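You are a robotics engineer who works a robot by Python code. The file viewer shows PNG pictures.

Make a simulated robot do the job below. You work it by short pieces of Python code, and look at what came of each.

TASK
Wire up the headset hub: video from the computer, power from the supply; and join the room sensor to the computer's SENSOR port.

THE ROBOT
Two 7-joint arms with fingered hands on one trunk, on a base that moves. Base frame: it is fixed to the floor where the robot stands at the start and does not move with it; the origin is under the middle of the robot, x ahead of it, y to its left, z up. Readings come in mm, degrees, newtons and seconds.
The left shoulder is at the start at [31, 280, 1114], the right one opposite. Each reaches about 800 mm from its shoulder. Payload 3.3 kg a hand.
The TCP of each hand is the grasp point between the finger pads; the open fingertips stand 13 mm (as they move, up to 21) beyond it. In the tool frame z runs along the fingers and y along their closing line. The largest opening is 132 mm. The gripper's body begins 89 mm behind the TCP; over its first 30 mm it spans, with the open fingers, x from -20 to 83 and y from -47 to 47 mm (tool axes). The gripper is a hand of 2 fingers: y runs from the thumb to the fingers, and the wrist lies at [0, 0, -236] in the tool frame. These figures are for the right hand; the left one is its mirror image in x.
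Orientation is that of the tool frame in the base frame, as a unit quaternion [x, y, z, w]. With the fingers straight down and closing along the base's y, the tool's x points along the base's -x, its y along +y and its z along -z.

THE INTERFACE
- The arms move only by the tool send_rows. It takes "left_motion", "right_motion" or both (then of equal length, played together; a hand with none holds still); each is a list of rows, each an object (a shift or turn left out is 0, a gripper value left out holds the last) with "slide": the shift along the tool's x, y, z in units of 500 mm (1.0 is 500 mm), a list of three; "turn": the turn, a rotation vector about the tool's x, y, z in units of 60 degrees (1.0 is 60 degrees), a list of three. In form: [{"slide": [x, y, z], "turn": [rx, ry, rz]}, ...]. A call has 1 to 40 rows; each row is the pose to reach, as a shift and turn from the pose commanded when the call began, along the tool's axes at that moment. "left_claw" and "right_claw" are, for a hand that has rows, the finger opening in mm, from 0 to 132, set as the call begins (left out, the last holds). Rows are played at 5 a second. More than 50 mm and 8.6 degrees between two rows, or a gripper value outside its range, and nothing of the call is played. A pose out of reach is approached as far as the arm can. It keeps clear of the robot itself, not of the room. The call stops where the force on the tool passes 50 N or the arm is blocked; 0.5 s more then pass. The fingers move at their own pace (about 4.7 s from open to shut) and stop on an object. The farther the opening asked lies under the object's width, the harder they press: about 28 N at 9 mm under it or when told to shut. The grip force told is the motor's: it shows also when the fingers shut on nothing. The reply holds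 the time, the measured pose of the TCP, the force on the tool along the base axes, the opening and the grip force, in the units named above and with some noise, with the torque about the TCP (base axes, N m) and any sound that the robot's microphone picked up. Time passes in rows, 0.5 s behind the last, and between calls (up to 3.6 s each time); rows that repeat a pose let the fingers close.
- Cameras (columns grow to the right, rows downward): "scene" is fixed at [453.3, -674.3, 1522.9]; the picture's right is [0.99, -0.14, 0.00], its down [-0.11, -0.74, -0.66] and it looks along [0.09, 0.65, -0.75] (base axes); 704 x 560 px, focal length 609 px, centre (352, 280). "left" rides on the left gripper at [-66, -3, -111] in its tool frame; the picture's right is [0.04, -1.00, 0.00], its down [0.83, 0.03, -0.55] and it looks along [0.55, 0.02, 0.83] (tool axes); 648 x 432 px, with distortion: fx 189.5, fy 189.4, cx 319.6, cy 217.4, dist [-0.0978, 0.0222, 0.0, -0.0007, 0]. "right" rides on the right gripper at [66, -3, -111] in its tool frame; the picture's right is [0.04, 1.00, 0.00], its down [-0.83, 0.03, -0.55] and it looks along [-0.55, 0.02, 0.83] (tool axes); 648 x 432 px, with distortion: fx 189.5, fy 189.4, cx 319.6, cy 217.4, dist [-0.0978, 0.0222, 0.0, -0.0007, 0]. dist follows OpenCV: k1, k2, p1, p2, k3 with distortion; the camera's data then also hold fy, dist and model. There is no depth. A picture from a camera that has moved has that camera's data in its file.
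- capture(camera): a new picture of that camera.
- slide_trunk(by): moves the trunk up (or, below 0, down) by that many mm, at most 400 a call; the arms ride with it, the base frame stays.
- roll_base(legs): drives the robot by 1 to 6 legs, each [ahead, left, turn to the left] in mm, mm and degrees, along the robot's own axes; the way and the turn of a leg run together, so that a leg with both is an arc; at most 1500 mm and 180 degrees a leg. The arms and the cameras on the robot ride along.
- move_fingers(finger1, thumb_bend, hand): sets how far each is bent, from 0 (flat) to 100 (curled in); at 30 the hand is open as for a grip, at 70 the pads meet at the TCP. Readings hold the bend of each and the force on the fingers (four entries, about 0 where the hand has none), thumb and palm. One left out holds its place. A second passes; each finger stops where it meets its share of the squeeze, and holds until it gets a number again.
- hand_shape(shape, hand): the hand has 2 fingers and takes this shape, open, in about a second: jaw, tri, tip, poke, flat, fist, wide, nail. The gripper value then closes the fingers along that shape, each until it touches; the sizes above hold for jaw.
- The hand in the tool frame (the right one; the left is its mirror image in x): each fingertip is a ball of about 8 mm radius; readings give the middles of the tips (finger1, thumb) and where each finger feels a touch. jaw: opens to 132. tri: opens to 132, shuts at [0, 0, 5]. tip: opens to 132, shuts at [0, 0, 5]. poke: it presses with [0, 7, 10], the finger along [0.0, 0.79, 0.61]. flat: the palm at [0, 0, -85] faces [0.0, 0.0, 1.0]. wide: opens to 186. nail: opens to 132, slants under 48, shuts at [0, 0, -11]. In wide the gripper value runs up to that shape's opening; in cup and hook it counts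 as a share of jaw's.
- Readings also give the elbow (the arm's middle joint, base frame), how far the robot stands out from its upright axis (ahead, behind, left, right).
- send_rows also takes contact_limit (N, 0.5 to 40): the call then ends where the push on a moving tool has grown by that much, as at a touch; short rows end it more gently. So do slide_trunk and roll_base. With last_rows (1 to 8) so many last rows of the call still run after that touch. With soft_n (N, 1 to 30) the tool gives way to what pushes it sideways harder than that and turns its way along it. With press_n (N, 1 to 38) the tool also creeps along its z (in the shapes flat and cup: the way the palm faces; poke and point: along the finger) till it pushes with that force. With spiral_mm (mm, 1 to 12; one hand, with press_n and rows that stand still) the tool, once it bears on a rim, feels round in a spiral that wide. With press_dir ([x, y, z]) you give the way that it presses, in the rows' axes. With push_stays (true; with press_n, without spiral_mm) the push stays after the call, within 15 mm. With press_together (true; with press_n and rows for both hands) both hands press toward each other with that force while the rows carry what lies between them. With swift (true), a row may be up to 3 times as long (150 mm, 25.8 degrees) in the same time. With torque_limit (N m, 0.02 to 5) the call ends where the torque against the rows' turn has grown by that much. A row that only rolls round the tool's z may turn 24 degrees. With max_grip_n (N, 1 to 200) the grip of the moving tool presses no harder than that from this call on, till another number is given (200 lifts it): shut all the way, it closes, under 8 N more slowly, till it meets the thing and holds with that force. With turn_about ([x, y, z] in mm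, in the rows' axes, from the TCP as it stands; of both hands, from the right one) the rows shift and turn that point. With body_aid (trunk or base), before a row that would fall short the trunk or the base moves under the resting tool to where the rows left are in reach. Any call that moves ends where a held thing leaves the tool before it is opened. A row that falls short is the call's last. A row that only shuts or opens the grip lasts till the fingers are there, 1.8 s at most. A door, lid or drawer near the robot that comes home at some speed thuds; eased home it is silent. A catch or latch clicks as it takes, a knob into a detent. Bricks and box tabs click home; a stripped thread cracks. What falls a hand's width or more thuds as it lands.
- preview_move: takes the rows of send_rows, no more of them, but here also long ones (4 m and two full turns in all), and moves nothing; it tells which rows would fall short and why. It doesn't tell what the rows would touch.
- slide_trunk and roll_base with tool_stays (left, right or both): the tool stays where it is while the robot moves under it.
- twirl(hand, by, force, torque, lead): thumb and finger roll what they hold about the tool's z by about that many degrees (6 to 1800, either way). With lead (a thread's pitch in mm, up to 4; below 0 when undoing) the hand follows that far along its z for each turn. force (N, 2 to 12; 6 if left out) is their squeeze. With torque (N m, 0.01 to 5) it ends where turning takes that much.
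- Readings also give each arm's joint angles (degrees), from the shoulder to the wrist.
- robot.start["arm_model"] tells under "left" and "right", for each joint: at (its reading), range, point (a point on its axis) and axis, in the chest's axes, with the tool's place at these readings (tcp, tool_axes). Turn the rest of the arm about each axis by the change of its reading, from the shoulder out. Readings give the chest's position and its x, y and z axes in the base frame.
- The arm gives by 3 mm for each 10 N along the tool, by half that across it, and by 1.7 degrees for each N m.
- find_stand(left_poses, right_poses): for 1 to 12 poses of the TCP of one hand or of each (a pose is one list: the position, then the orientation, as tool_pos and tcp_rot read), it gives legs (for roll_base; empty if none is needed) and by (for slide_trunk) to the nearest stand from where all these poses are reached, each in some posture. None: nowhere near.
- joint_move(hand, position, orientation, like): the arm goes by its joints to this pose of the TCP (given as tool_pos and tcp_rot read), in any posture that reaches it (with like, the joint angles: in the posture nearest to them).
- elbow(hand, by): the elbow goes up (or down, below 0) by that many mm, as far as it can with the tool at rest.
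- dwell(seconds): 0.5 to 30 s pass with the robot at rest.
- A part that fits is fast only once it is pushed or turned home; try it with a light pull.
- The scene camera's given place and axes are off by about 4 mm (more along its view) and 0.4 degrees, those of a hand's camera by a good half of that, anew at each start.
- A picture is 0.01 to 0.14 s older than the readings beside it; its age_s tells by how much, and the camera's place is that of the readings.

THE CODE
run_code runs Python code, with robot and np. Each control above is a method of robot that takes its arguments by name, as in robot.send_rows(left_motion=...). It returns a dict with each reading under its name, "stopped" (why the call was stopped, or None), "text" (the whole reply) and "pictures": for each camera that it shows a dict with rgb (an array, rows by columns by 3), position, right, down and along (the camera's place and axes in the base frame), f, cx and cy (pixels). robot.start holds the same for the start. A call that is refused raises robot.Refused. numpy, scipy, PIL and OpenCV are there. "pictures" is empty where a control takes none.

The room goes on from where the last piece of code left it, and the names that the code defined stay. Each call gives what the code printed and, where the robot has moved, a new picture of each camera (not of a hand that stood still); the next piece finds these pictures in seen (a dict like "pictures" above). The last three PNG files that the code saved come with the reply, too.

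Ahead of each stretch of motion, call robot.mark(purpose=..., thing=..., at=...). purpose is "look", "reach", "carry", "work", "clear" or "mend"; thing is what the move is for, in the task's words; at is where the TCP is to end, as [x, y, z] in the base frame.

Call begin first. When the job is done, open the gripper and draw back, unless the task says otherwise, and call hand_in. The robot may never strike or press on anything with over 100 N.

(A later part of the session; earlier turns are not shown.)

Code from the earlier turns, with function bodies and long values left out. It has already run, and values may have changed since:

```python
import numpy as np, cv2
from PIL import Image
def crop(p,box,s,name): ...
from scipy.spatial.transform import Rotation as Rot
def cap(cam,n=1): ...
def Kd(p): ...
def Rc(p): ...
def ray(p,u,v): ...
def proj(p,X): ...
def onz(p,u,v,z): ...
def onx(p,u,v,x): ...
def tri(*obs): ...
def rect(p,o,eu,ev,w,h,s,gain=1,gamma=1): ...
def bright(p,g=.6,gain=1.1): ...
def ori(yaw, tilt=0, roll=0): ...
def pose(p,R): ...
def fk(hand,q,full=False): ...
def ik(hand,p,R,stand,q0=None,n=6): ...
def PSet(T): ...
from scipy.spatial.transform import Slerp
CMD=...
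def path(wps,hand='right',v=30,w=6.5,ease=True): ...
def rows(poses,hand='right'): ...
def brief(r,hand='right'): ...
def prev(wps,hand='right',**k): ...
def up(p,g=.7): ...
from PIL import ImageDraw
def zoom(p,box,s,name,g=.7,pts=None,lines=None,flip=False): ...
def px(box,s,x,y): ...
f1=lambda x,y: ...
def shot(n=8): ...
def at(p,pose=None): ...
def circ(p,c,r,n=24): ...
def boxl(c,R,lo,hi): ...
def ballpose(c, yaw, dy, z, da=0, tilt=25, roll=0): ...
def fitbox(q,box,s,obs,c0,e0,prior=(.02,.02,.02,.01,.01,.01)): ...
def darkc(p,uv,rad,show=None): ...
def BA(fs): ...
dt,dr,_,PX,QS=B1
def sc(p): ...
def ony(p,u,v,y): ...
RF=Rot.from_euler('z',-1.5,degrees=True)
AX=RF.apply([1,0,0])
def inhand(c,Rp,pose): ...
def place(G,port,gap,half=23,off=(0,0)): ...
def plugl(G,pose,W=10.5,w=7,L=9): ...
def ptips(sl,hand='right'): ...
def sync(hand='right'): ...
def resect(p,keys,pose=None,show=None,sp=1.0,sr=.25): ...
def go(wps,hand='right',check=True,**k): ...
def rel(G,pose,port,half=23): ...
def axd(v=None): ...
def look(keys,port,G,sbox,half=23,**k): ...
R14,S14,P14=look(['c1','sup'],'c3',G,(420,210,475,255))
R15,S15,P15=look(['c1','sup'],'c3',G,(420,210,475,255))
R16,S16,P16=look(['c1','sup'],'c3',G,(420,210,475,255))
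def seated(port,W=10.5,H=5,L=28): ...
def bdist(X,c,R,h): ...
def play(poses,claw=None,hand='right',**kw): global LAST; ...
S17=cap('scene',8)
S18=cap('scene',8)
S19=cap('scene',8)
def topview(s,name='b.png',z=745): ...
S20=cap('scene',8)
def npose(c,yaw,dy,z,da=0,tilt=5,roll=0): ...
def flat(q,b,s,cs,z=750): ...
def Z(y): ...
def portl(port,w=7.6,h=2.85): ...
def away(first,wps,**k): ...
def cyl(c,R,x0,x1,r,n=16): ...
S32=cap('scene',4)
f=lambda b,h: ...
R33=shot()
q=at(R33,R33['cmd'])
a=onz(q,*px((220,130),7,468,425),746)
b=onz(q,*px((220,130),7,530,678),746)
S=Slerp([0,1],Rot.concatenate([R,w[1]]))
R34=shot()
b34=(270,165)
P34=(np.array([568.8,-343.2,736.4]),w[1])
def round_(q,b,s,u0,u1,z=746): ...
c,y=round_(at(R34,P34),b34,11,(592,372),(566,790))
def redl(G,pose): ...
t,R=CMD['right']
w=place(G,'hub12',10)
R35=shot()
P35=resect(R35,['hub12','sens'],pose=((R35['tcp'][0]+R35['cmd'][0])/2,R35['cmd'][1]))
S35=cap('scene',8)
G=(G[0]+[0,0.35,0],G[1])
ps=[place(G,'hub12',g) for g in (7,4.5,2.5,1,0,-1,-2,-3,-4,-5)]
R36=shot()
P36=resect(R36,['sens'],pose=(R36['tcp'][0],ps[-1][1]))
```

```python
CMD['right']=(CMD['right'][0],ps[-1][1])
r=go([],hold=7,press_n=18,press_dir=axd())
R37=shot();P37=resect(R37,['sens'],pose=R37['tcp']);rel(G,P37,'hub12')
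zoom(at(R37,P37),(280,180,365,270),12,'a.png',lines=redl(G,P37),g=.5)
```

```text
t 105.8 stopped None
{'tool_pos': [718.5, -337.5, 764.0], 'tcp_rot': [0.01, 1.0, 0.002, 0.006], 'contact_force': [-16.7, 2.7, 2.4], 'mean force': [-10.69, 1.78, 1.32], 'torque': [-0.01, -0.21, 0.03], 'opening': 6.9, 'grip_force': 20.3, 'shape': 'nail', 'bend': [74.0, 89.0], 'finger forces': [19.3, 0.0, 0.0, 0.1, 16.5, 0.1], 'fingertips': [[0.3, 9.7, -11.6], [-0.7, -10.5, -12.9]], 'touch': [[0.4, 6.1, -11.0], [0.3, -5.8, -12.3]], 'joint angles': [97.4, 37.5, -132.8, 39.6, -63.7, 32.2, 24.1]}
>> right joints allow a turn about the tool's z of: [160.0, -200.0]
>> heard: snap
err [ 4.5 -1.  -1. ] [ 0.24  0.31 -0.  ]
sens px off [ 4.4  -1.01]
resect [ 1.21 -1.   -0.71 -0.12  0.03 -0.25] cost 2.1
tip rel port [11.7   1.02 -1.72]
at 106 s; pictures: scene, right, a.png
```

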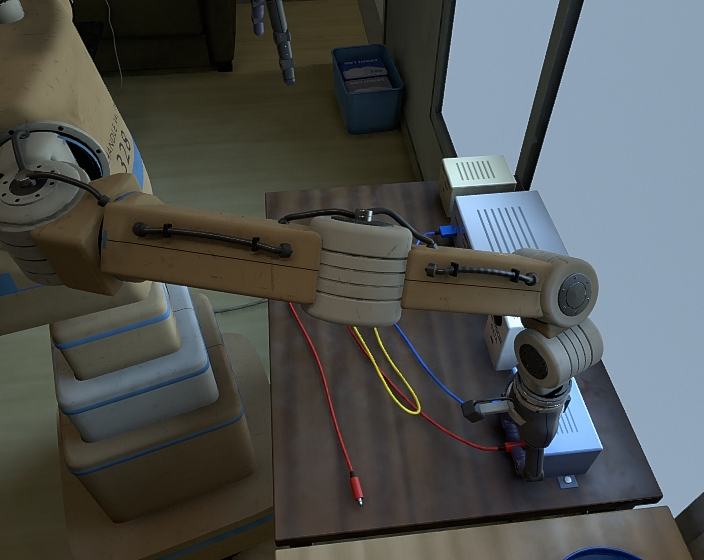

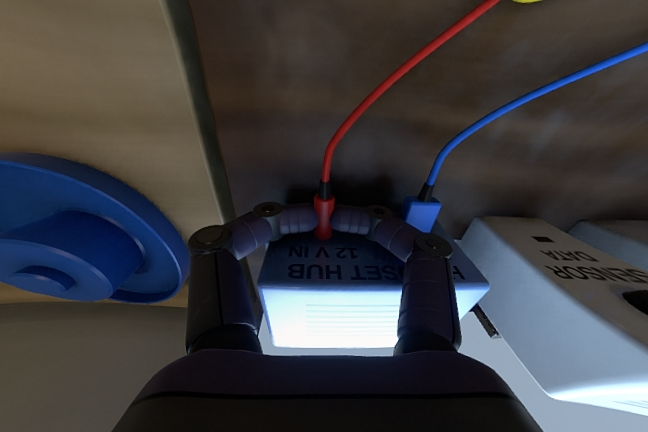

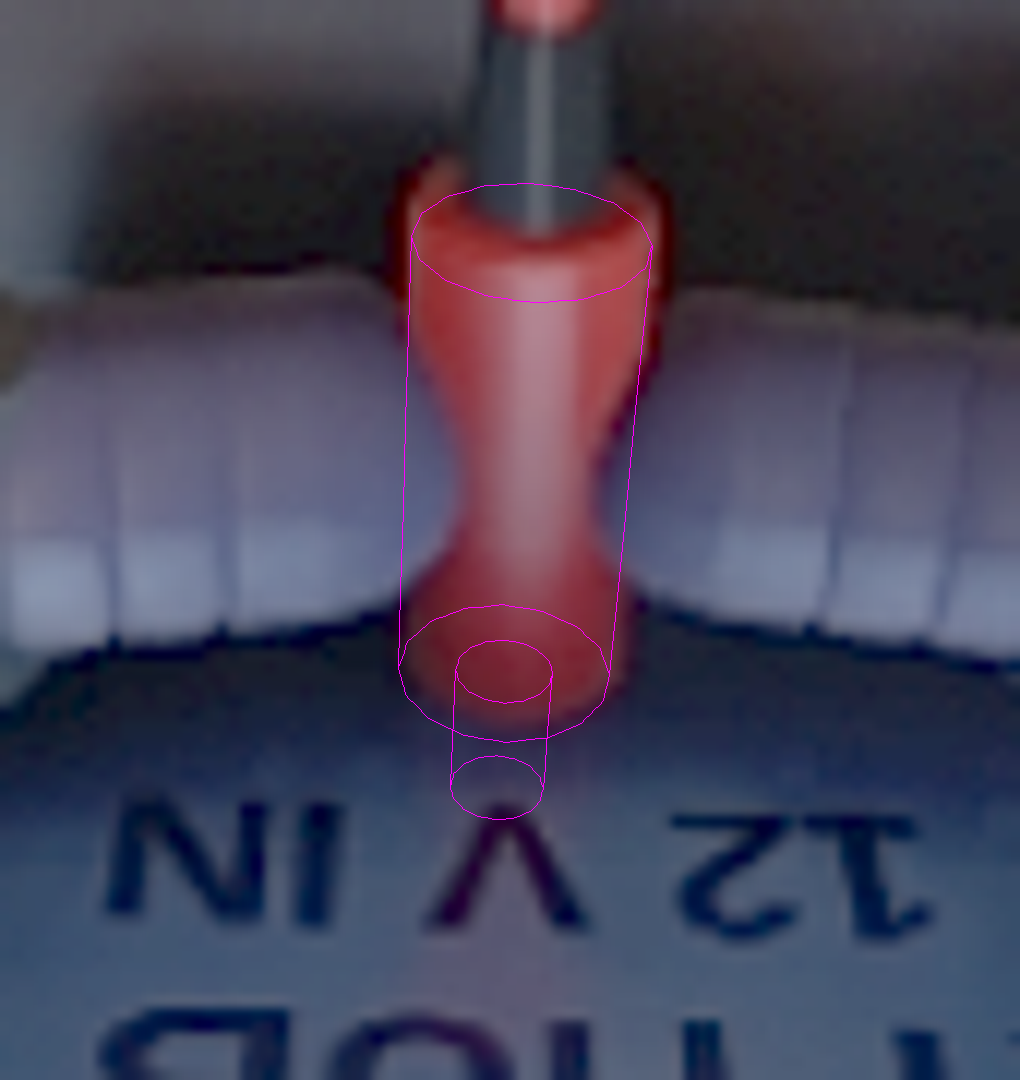

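```python
robot.mark(purpose='work',thing='power cable plug (light pull to check)',at=[716,-337.5,764])
r=go([],hold=6,press_n=2.5,press_dir=axd(-AX))
CMD['right']=sync()
R38=shot()
zoom(R38,(280,180,365,270),12,'a.png',g=.5)
L38=cap('left',6)
def topv(p,name='b.png',z=744):
    a=rect(p,(800,280,z),(0,-1,0),(-1,0,0),700,420,2.2,1.2,.8);im=Image.fromarray(a);d=ImageDraw.Draw(im)
    for x in range(400,801,50):
        for y in range(-400,281,50):
            u,v=(280-y)*2.2,(800-x)*2.2;d.line([u-3,v,u+3,v],fill='white');d.line([u,v-3,u,v+3],fill='white')
            if x==400:d.text((u+3,v+5),str(y))
            if y==250:d.text((u-30,v-5),str(x))
    im.save(name)
topv(L38)
```

```text
t 107.2 stopped None
{'tool_pos': [715.9, -336.6, 763.8], 'tcp_rot': [0.01, 1.0, 0.003, 0.008], 'contact_force': [3.3, -0.4, 0.5], 'mean force': [2.46, 0.65, 0.52], 'torque': [0.01, 0.01, -0.02], 'opening': 6.8, 'grip_force': 19.8, 'shape': 'nail', 'bend': [74.0, 89.0], 'finger forces': [16.9, 0.1, 0.0, 0.0, 16.9, 0.1], 'fingertips': [[0.3, 9.7, -11.6], [-0.7, -10.5, -12.9]], 'touch': [[-0.9, 5.1, -10.9], [0.5, -5.9, -11.0]], 'joint angles': [98.8, 40.4, -130.0, 44.9, -64.5, 27.9, 25.0]}
>> right joints allow a turn about the tool's z of: [170.0, -210.0]
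err [-2.6  0.9 -0.2] [ 0.11 -0.23  0.  ]
sync 15 res 0.63 vs measured [-1.31 -0.74 -0.07] [-0.39 -0.13 -0.05]
at 107 s; pictures: scene, right, a.png, b.png
```

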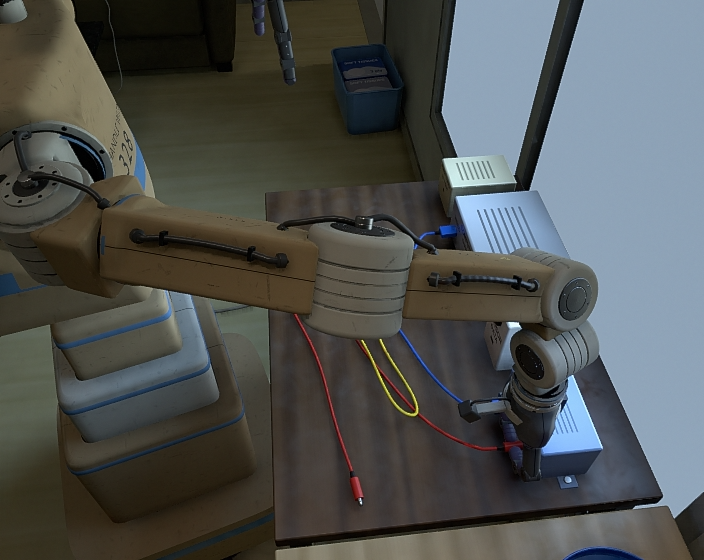

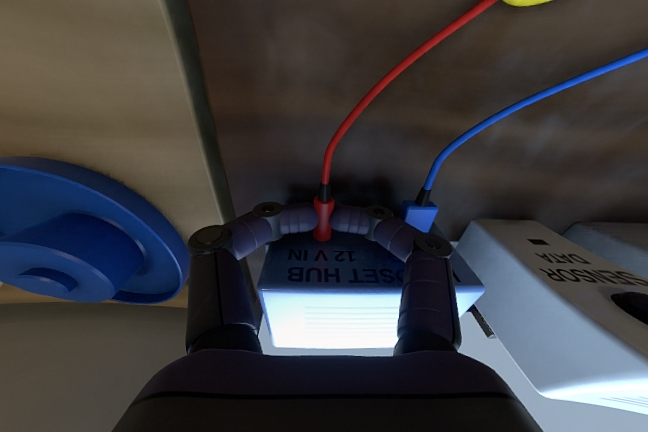

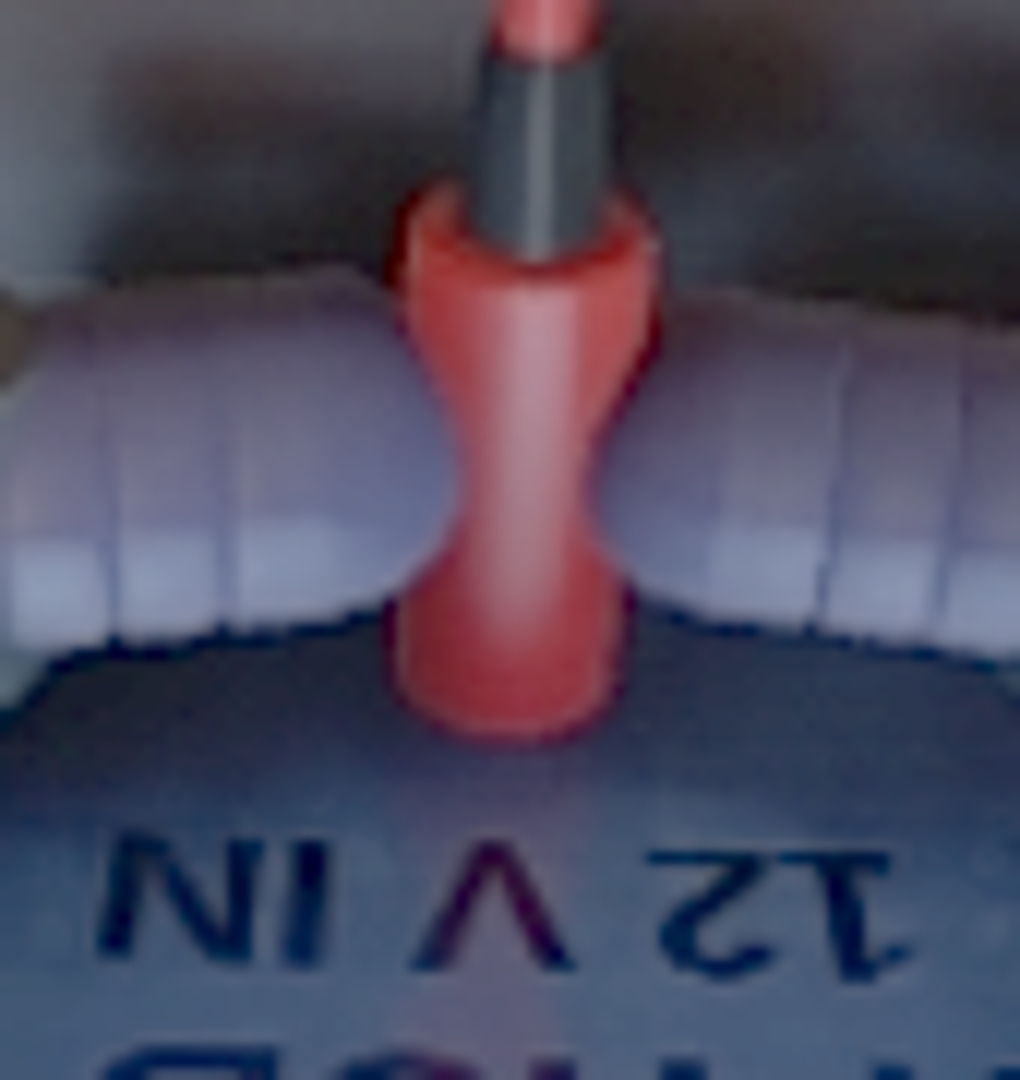

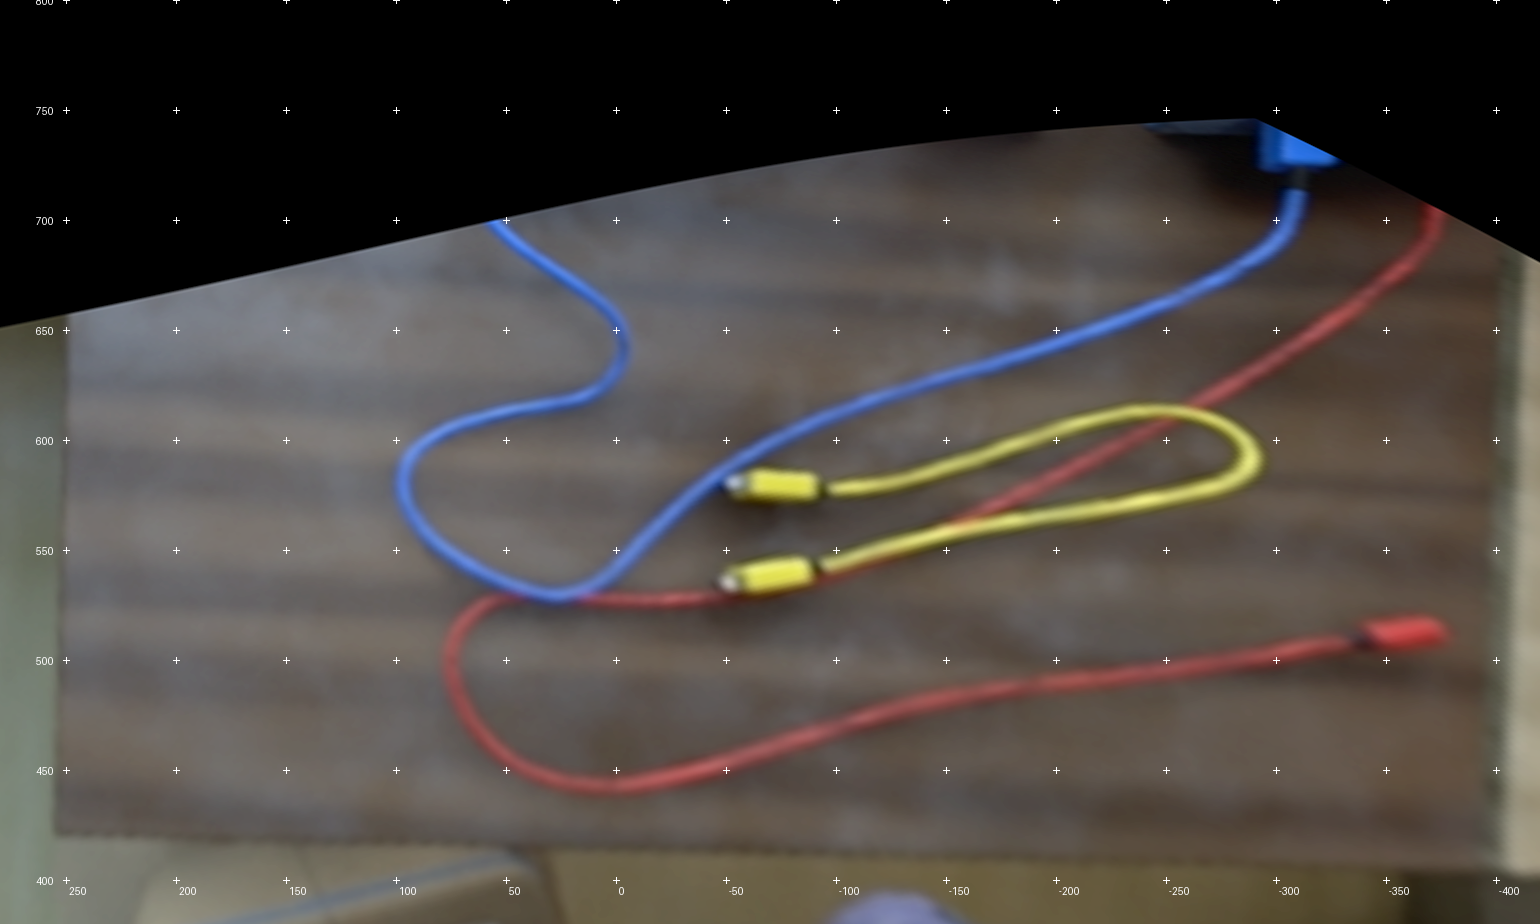

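```python
t,R=CMD['right']
robot.mark(purpose='clear',thing='power cable plug',at=[float(x) for x in t+[-9,-1,24]])
r=play([(t+[1,0,0],R),(t+[1,0,0],R),(t+[1,-.5,0],R),(t+[0,-.5,4],R),(t+[-3,-.5,13],R),(t+[-9,-1,24],R)],claw=22)
R39=shot();P39=resect(R39,['sens'],pose=R39['tcp'])
PX['hub12']=PX['hub12']+[0,1.2,0]
zoom(at(R39,P39),(280,175,440,265),8,'a.png',g=.5,lines=cyl(PX['hub12'],RF,-29,0,6.2)+seated('hubV'))
zoom(at(R39,P39),(290,175,360,255),14,'b.png',g=.45)
```

```text
t 108.9 stopped None
{'tool_pos': [706.6, -340.0, 789.1], 'tcp_rot': [0.011, 1.0, 0.002, 0.008], 'contact_force': [0.4, 0.4, -0.5], 'torque': [-0.02, 0.0, 0.03], 'opening': 22.7, 'grip_force': 0.0, 'shape': 'nail', 'bend': [69.0, 53.0], 'finger forces': [0.1, 0.1, 0.0, 0.1, 0.1, 0.0], 'fingertips': [[0.0, 19.4, -10.7], [-0.3, -20.3, -10.6]], 'joint angles': [102.6, 44.5, -125.1, 50.8, -70.5, 22.7, 23.8]}
>> right joints allow a turn about the tool's z of: [160.0, -210.0]
err [ 1.  -1.7  1.4] [ 0.27  0.14 -0.07]
sens px off [1.51 0.49]
resect [ 0.12 -0.48 -0.6  -0.12  0.02 -0.04] cost 0.4
at 109 s; pictures: scene, right, a.png, b.png
```

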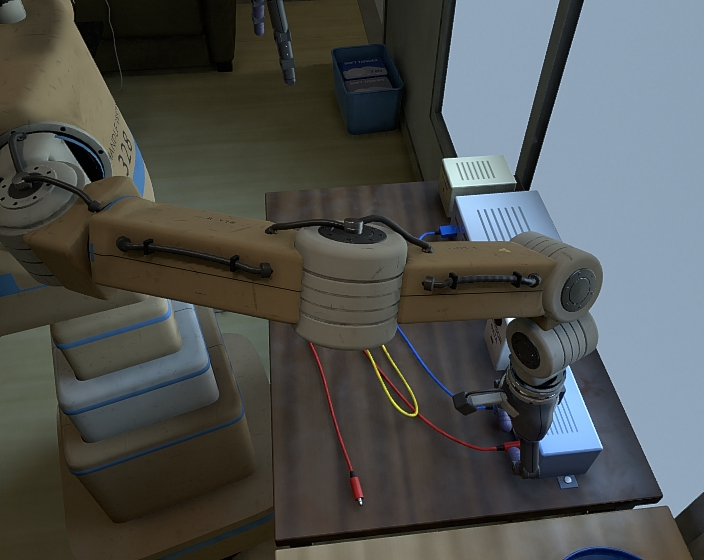

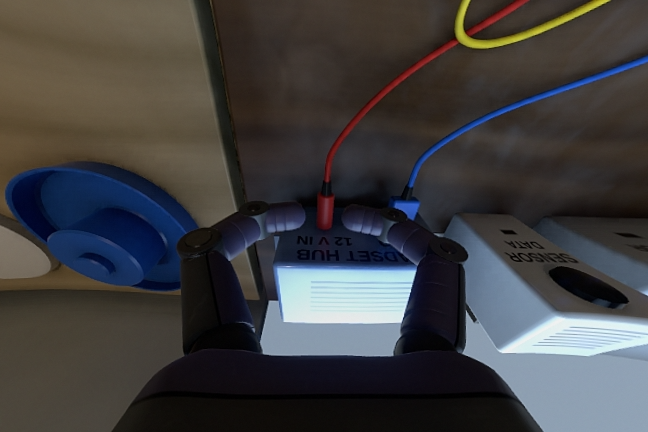

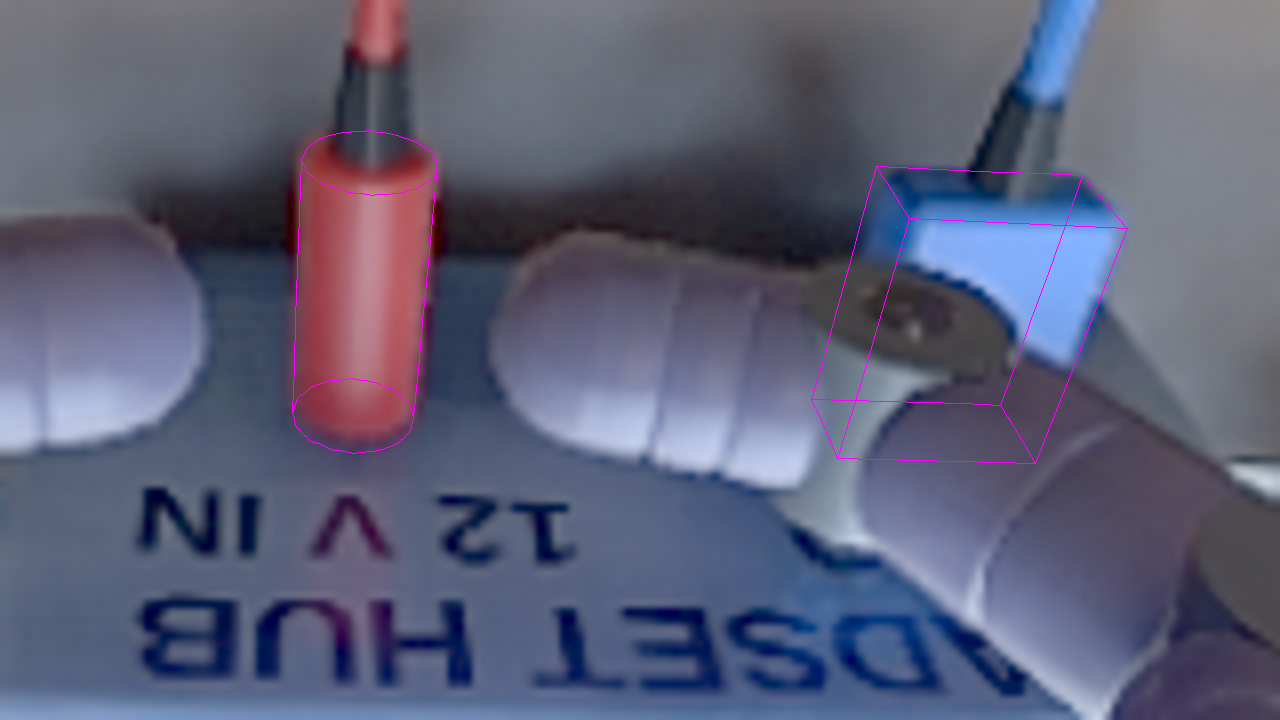

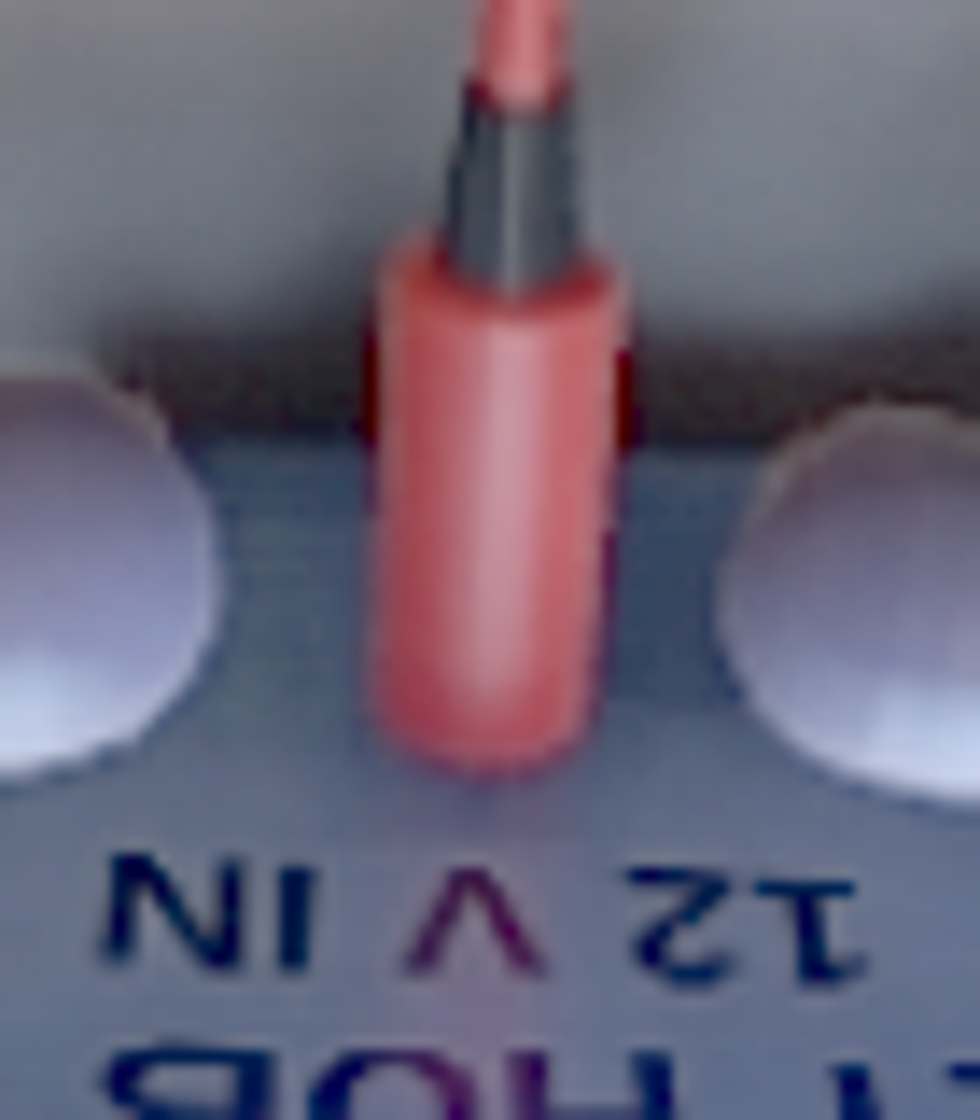

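```python
S39=cap('scene',12)
def prof(s,port,ch,x0=-50,x1=5):
    q=sc(s);xs=np.arange(x0,x1,.25);out=[]
    im=s['rgb'].astype(np.float32);v=im.mean(2)
    for dy in (-1,0,1):
        uv=proj(q,[PX[port]+RF.apply([x,dy,0]) for x in xs]).astype(np.float32);out.append(cv2.remap(v,uv[None,:,0],uv[None,:,1],cv2.INTER_LINEAR)[0])
    return xs,np.mean(out,0)
for n,s in dict(S14=S14,S15=S15,S16=S16,S17=S17,S18=S18,S19=S19,S20=S20,S32=S32,S39=S39).items():
    xs,v=prof(s,'c3',2,-48,-30);th=(v[:16].mean()+v.min())/2;i=np.argmax(v<th);print(n,round(float(np.interp(th,[v[i],v[i-1]],[xs[i],xs[i-1]])),2))
ims=[zoom(s,(428,218,468,243),18,None) for s in (S17,S18,S19,S39)]
Image.fromarray(np.vstack([np.hstack([np.array(i) for i in ims[:2]]),np.hstack([np.array(i) for i in ims[2:]])])).save('a.png')
```

```text
S14 -42.07
S15 -40.18
S16 -38.29
S17 -37.92
S18 -36.3
S19 -38.38
S20 -39.7
S32 -39.55
S39 -39.52
at 109 s; pictures: a.png
```

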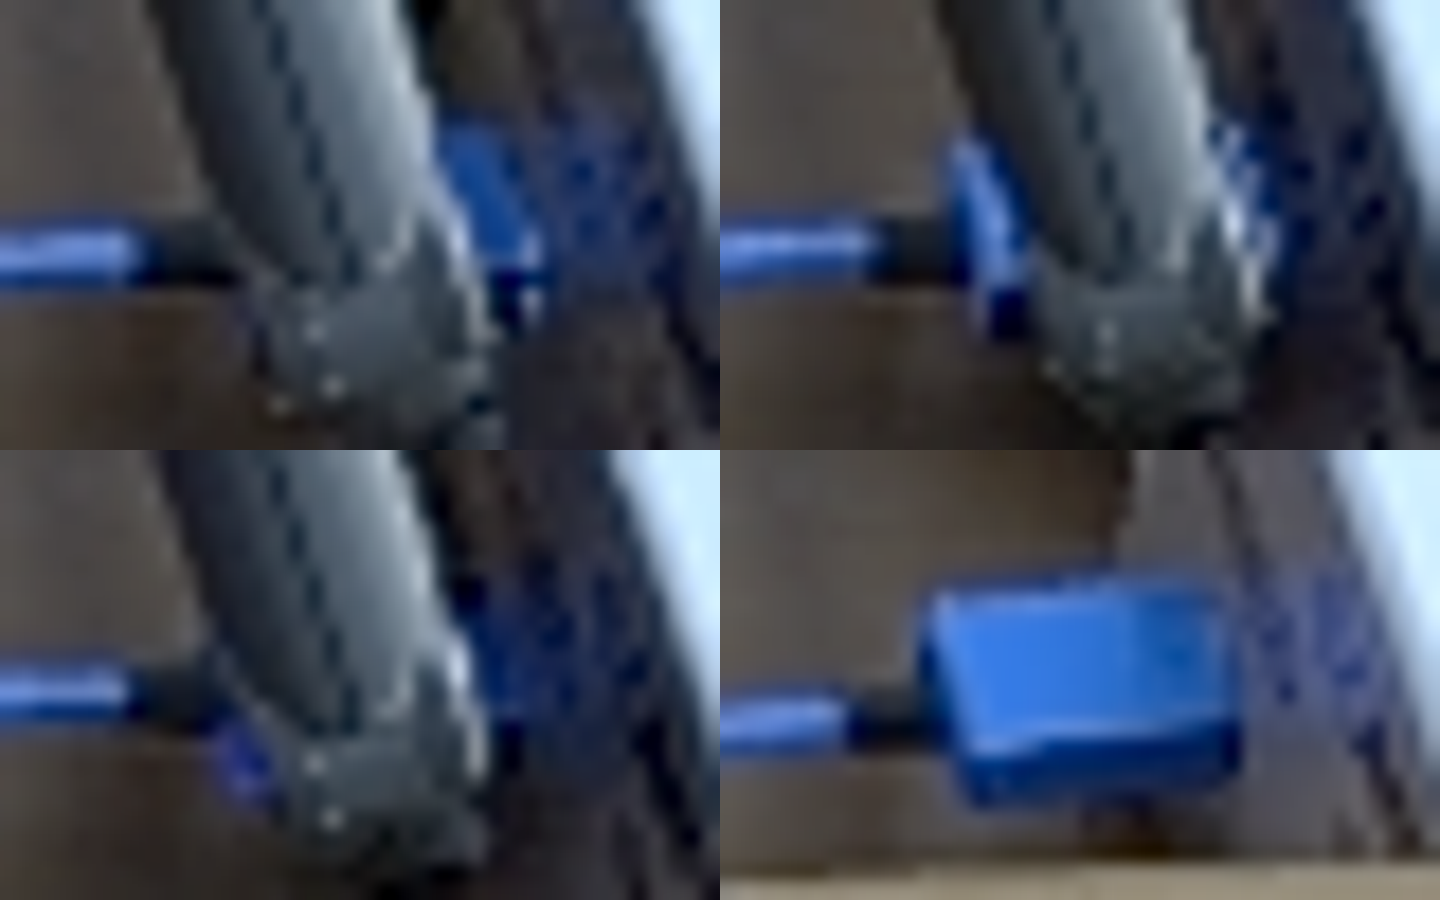

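```python
r1=[506.7,-357]
w=npose(r1,-83,0,765,-2.5,tilt=1)
robot.mark(purpose='reach',thing='second power cable plug',at=[float(x) for x in w[0]])
r=go([([650,-343,792],ori(-15,1)),([545,-352,770],ori(-72,1)),w],claw=26,v=22,w=6.5)
R40=shot()
zoom(at(R40,R40['cmd']),(270,150,375,250),11,'a.png',lines=cyl(np.array(r1+[746]),Z(-83),-14.5,14.5,6))
```

```text
t 112.3 stopped None
{'tool_pos': [505.4, -353.8, 753.9], 'tcp_rot': [0.663, 0.749, -0.007, 0.005], 'contact_force': [0.0, 1.0, -0.4], 'torque': [0.0, 0.01, -0.01], 'opening': 25.3, 'grip_force': 0.0, 'shape': 'nail', 'bend': [67.0, 51.0], 'finger forces': [0.0, 0.0, 0.1, 0.1, 0.1, 0.1], 'fingertips': [[-0.5, 21.0, -11.6], [-0.7, -21.7, -10.8]], 'joint angles': [102.9, 84.1, -114.7, 116.7, -76.7, -6.6, 129.2]}
>> right joints allow a turn about the tool's z of: [40.0, -300.0]
err [-1.2  0.9  0.1] [ 0.01  0.22 -0.03]
at 112 s; pictures: scene, right, a.png
```

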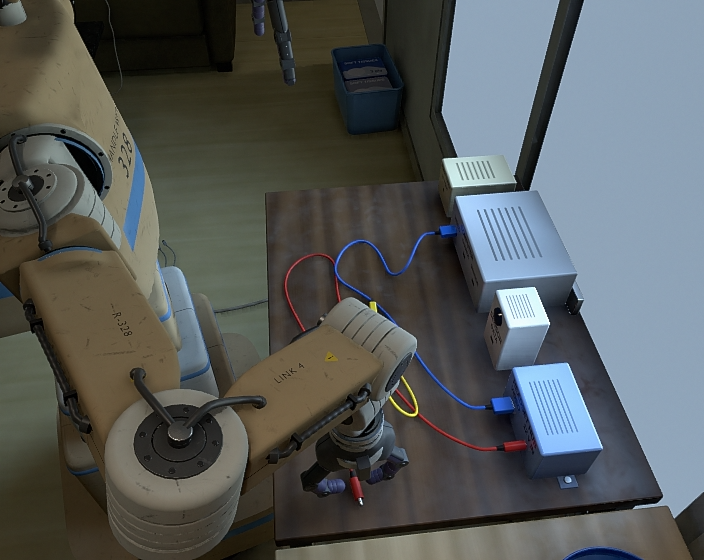

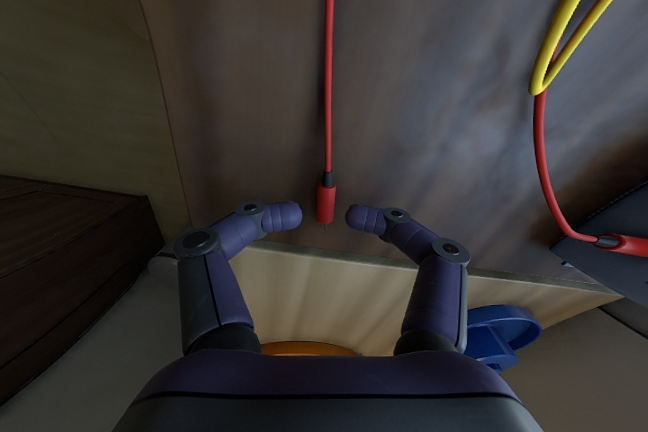

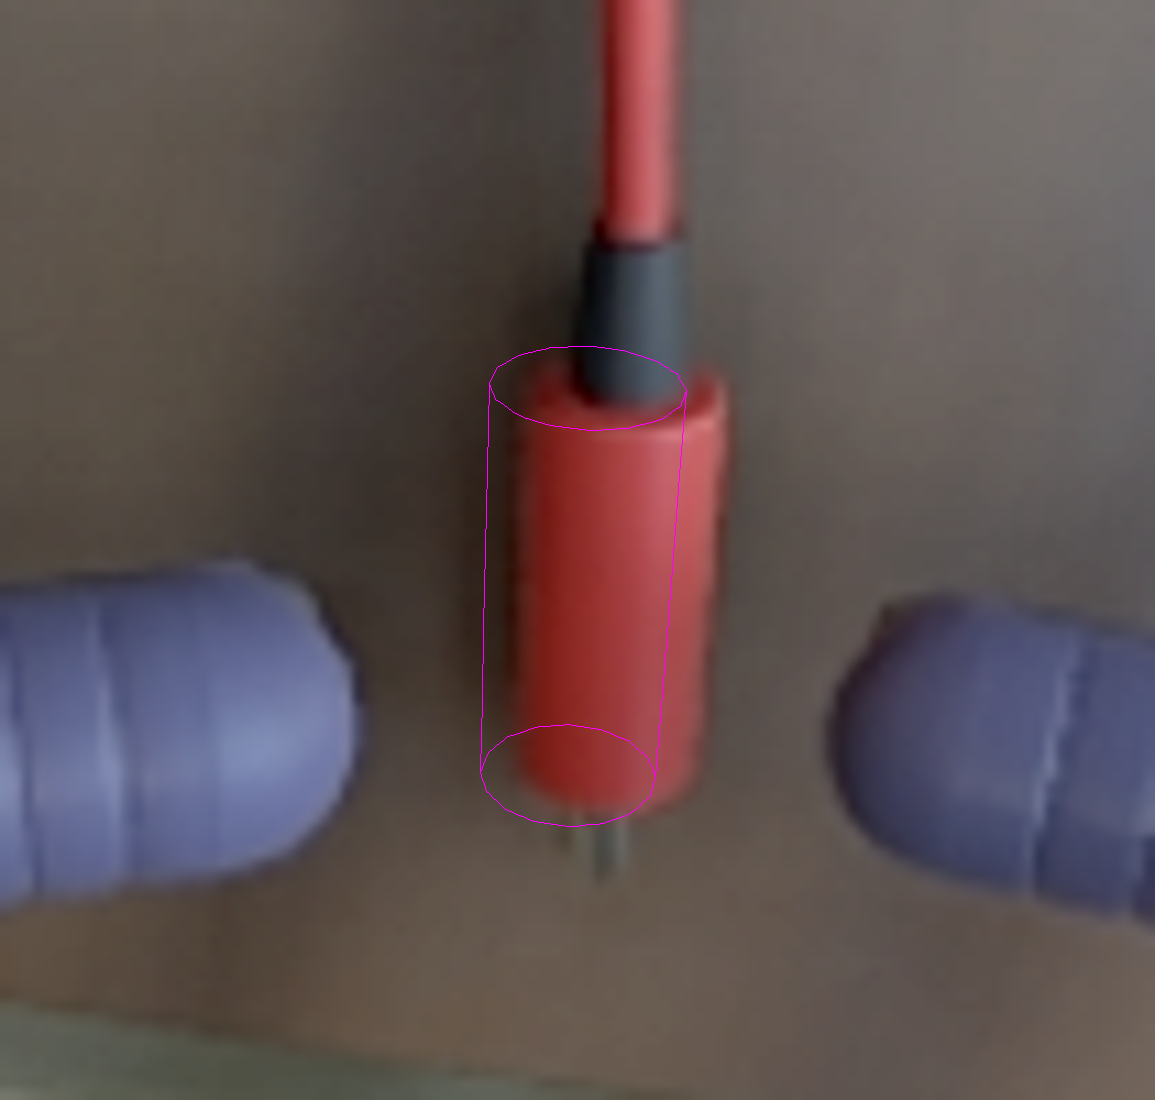

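```python
CMD['right']=(CMD['right'][0]+[-1.6,0,0],CMD['right'][1])
w=npose(r1,-83,0,748.6,-2.5,tilt=1)
robot.mark(purpose='reach',thing='second power cable plug',at=[float(x) for x in w[0]])
r=go([w],v=7)
r=go([],hold=3,press_n=3)
r=go([],hold=4,claw=0,press_n=3,max_grip_n=15)
CMD['right']=(CMD['right'][0],w[1])
R41=shot()
zoom(R41,(270,165,375,265),11,'a.png')
```

```text
t 113.6 stopped None
{'tool_pos': [507.4, -353.8, 736.8], 'tcp_rot': [0.662, 0.749, -0.007, 0.004], 'contact_force': [0.6, 0.6, 1.1], 'torque': [0.05, -0.05, -0.01], 'opening': 25.8, 'grip_force': 0.0, 'shape': 'nail', 'bend': [67.0, 51.0], 'finger forces': [1.1, 0.0, 0.0, 0.0, 0.1, 0.0], 'fingertips': [[-0.5, 21.0, -11.6], [-0.7, -21.7, -10.8]], 'touch': [[4.8, 17.4, -3.2], None], 'joint angles': [100.2, 82.3, -117.6, 114.2, -71.5, -8.2, 127.8]}
>> right joints allow a turn about the tool's z of: [40.0, -300.0]
err [ 0.8  0.9 -0.6] [0.09 0.31 0.05]
t 114.5 stopped None
{'tool_pos': [507.5, -354.1, 736.3], 'tcp_rot': [0.662, 0.749, -0.007, 0.005], 'contact_force': [-0.3, 1.8, 3.8], 'mean force': [-0.1, 0.29, 1.9], 'torque': [0.03, 0.01, 0.0], 'opening': 26.4, 'grip_force': 0.1, 'shape': 'nail', 'bend': [68.0, 51.0], 'finger forces': [2.0, 0.0, 0.0, 0.1, 1.8, 0.1], 'fingertips': [[-0.5, 21.0, -11.6], [0.3, -21.6, -11.5]], 'touch': [[4.8, 17.4, -3.2], [1.0, -20.5, -2.5]], 'joint angles': [100.1, 82.3, -117.6, 114.0, -71.3, -8.2, 127.6]}
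>> right joints allow a turn about the tool's z of: [40.0, -300.0]
err [ 0.9  0.6 -1.1] [0.01 0.22 0.05]
t 116.5 stopped None
{'tool_pos': [507.1, -353.1, 735.6], 'tcp_rot': [0.662, 0.749, -0.007, 0.005], 'contact_force': [-0.5, -1.5, 4.4], 'mean force': [-0.08, -0.34, 1.41], 'torque': [-0.02, 0.02, -0.02], 'opening': 7.7, 'grip_force': 15.1, 'shape': 'nail', 'bend': [74.0, 58.0], 'finger forces': [14.4, 0.0, 0.1, 0.0, 14.6, 0.1], 'fingertips': [[0.8, 10.2, -12.7], [-0.8, -11.8, -13.2]], 'touch': [[-0.3, 4.8, -11.5], [0.0, -6.5, -11.4]], 'joint angles': [99.8, 82.2, -117.6, 114.0, -71.1, -8.3, 127.7]}
>> right joints allow a turn about the tool's z of: [40.0, -300.0]
err [-0.4  1.  -0.7] [0. 0. 0.]
at 117 s; pictures: scene, right, a.png
```

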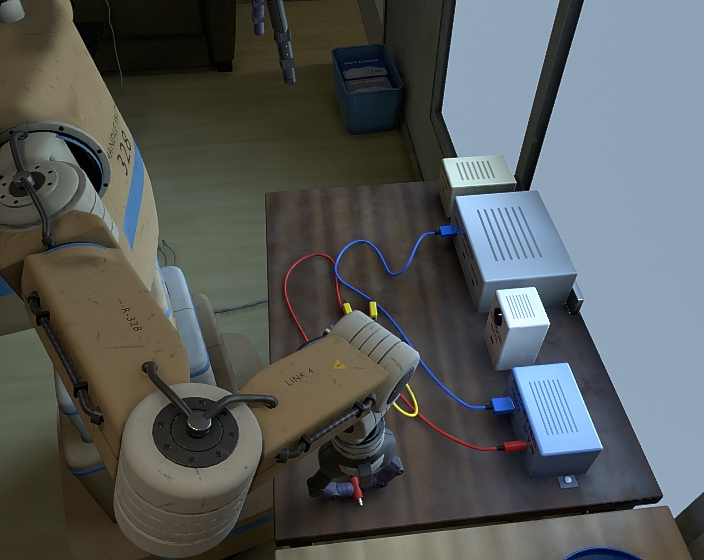

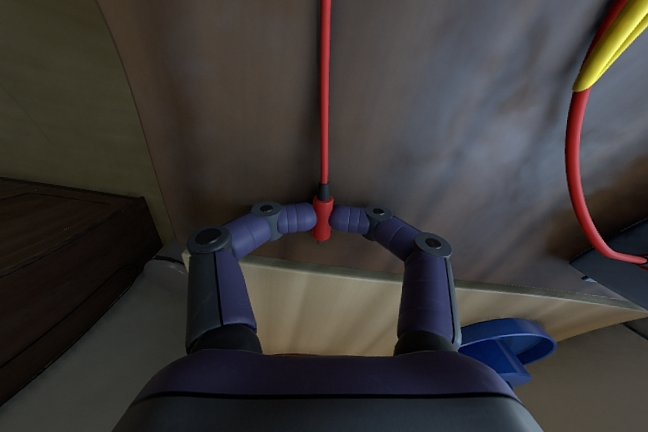

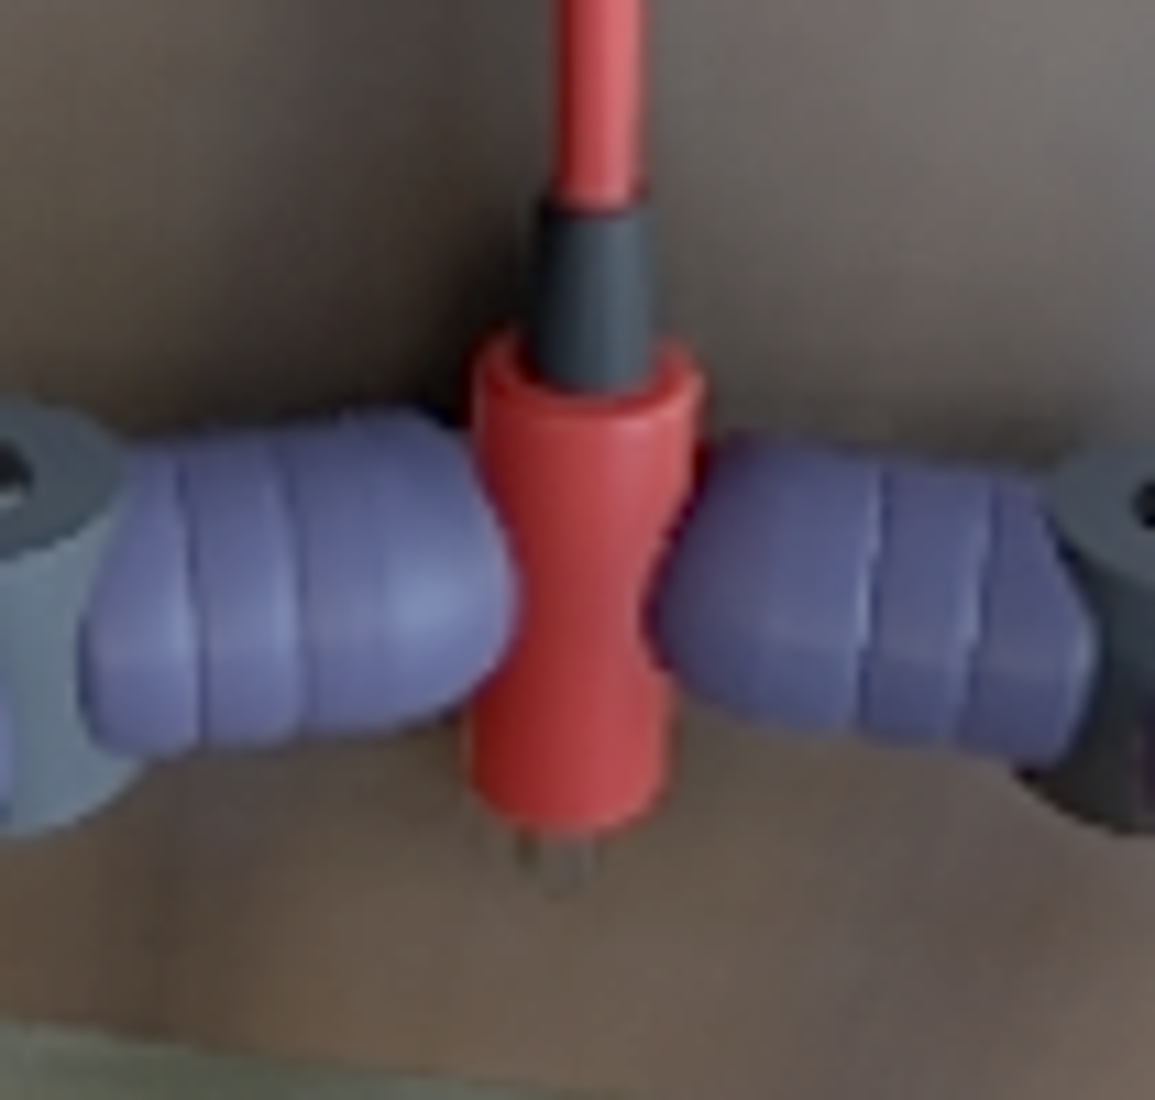

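```python
CMD['right']=(np.array([507.3,-353.8,735]),w[1]);t,R=CMD['right']
G=(np.array([-2.9,-0.1,-9.7]),G[1])
robot.mark(purpose='carry',thing='second power cable plug to the supply',at=[535,-12,805])
r=go([(t+[0,4,18],R),([511,-295,805],ori(-62,1))],v=16,w=6)
r=robot.roll_base(legs=[[43,206,9.7]]);LAST=r;brief(r);print(r['robot x, y, heading'],r['chest position'])
CMD['right']=sync()
```

```text
t 118.4 stopped None
{'tool_pos': [511.6, -295.9, 804.6], 'tcp_rot': [0.517, 0.856, -0.003, 0.005], 'contact_force': [0.3, -1.0, 0.0], 'torque': [-0.02, -0.01, 0.04], 'opening': 7.1, 'grip_force': 15.0, 'shape': 'nail', 'bend': [74.0, 58.0], 'finger forces': [11.8, 0.1, 0.1, 0.0, 11.7, 0.1], 'fingertips': [[0.8, 10.2, -12.7], [-0.4, -12.3, -11.8]], 'touch': [[0.1, 4.3, -11.3], [0.6, -7.4, -11.1]], 'joint angles': [112.2, 75.3, -114.6, 125.7, -82.8, -0.4, 125.7]}
>> right joints allow a turn about the tool's z of: [40.0, -290.0]
err [ 0.6 -0.9 -0.4] [ 0.29  0.15 -0.26]
t 120.5 stopped None
{'tool_pos': [539.7, -20.3, 804.8], 'tcp_rot': [0.441, 0.897, -0.003, 0.005], 'contact_force': [0.0, 0.4, -0.5], 'torque': [-0.01, 0.0, -0.02], 'opening': 7.1, 'grip_force': 14.6, 'shape': 'nail', 'bend': [74.0, 58.0], 'finger forces': [11.9, 0.0, 0.0, 0.0, 11.7, 0.0], 'fingertips': [[0.8, 10.2, -12.7], [-0.4, -12.3, -11.8]], 'touch': [[-0.4, 4.8, -11.2], [-0.2, -7.0, -10.7]], 'joint angles': [112.1, 75.1, -114.6, 125.5, -82.7, -0.3, 125.7]}
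[105.4, 259.6, 24.1] [121.4, 263.7, 1119.0]
sync 15 res 0.51 vs measured [ 1.57 -0.33 -0.82] [ 0.07 -0.12 -0.05]
at 121 s; pictures: scene, right, left
```

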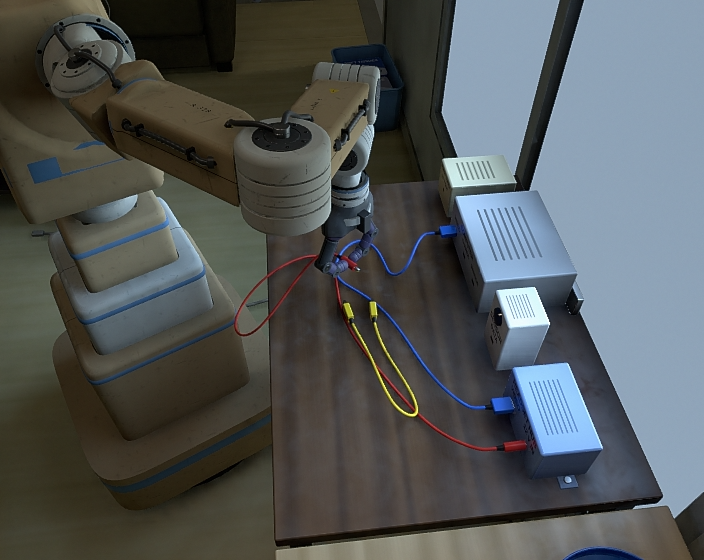

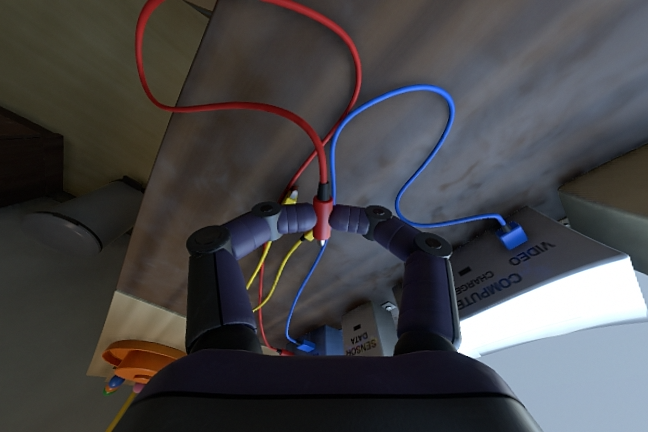

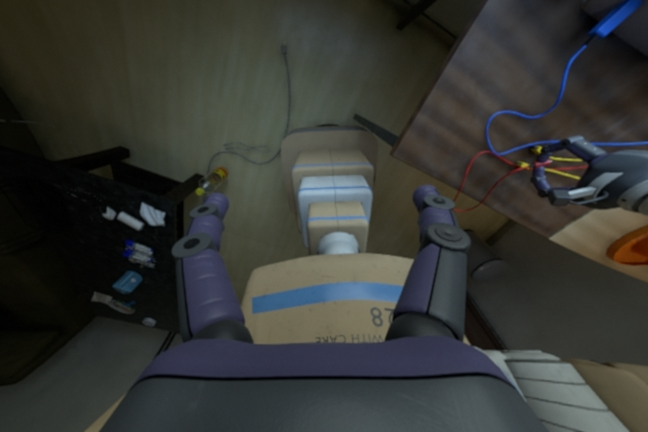

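```python
w=place(G,'sup',10)
robot.mark(purpose='carry',thing='second power cable plug to the supply 12 V OUT port',at=[float(x) for x in w[0]])
r=go([([590,110,803],ori(-22,1)),([665,174,778],ori(-4,1)),w],v=18,w=6,max_grip_n=20)
R42=shot();P42=resect(R42,['sup'],pose=((R42['tcp'][0]+R42['cmd'][0])/2,R42['cmd'][1]),sr=.1);print(P42[0]-CMD['right'][0]);rel(G,P42,'sup')
zoom(at(R42,P42),(270,165,375,265),11,'a.png',lines=redl(G,P42)+cyl(PX['sup'],RF,0,.01,3.3),g=.55)
S42=cap('scene',8);zoom(sc(S42),(395,165,465,220),16,'b.png',lines=redl(G,P42),pts=[PX['sup']])
```

```text
t 124.5 stopped None
{'tool_pos': [712.4, 177.9, 763.0], 'tcp_rot': [0.012, 1.0, 0.0, 0.009], 'contact_force': [0.8, 0.7, 0.2], 'torque': [-0.01, 0.05, -0.01], 'opening': 6.1, 'grip_force': 20.8, 'shape': 'nail', 'bend': [74.0, 58.0], 'finger forces': [17.0, 0.1, 0.0, 0.1, 16.9, 0.1], 'fingertips': [[-0.3, 9.3, -12.1], [-0.4, -12.3, -11.8]], 'touch': [[-0.2, 5.1, -10.3], [-0.2, -6.7, -10.9]], 'joint angles': [100.1, 18.7, -128.4, 54.0, -62.6, 24.9, 64.9]}
>> right joints allow a turn about the tool's z of: [130.0, -250.0]
err [ 0.7 -0.5 -1.7] [ 0.01 -0.03 -0.23]
sup px off [-0.24 -1.06]
resect [ 0.51  0.17  0.53 -0.   -0.    0.  ] cost 0.3
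[ 0.84 -0.1  -0.34]
tip rel port [-9.15 -0.08 -0.34]
at 124 s; pictures: scene, right, a.png, b.png
```

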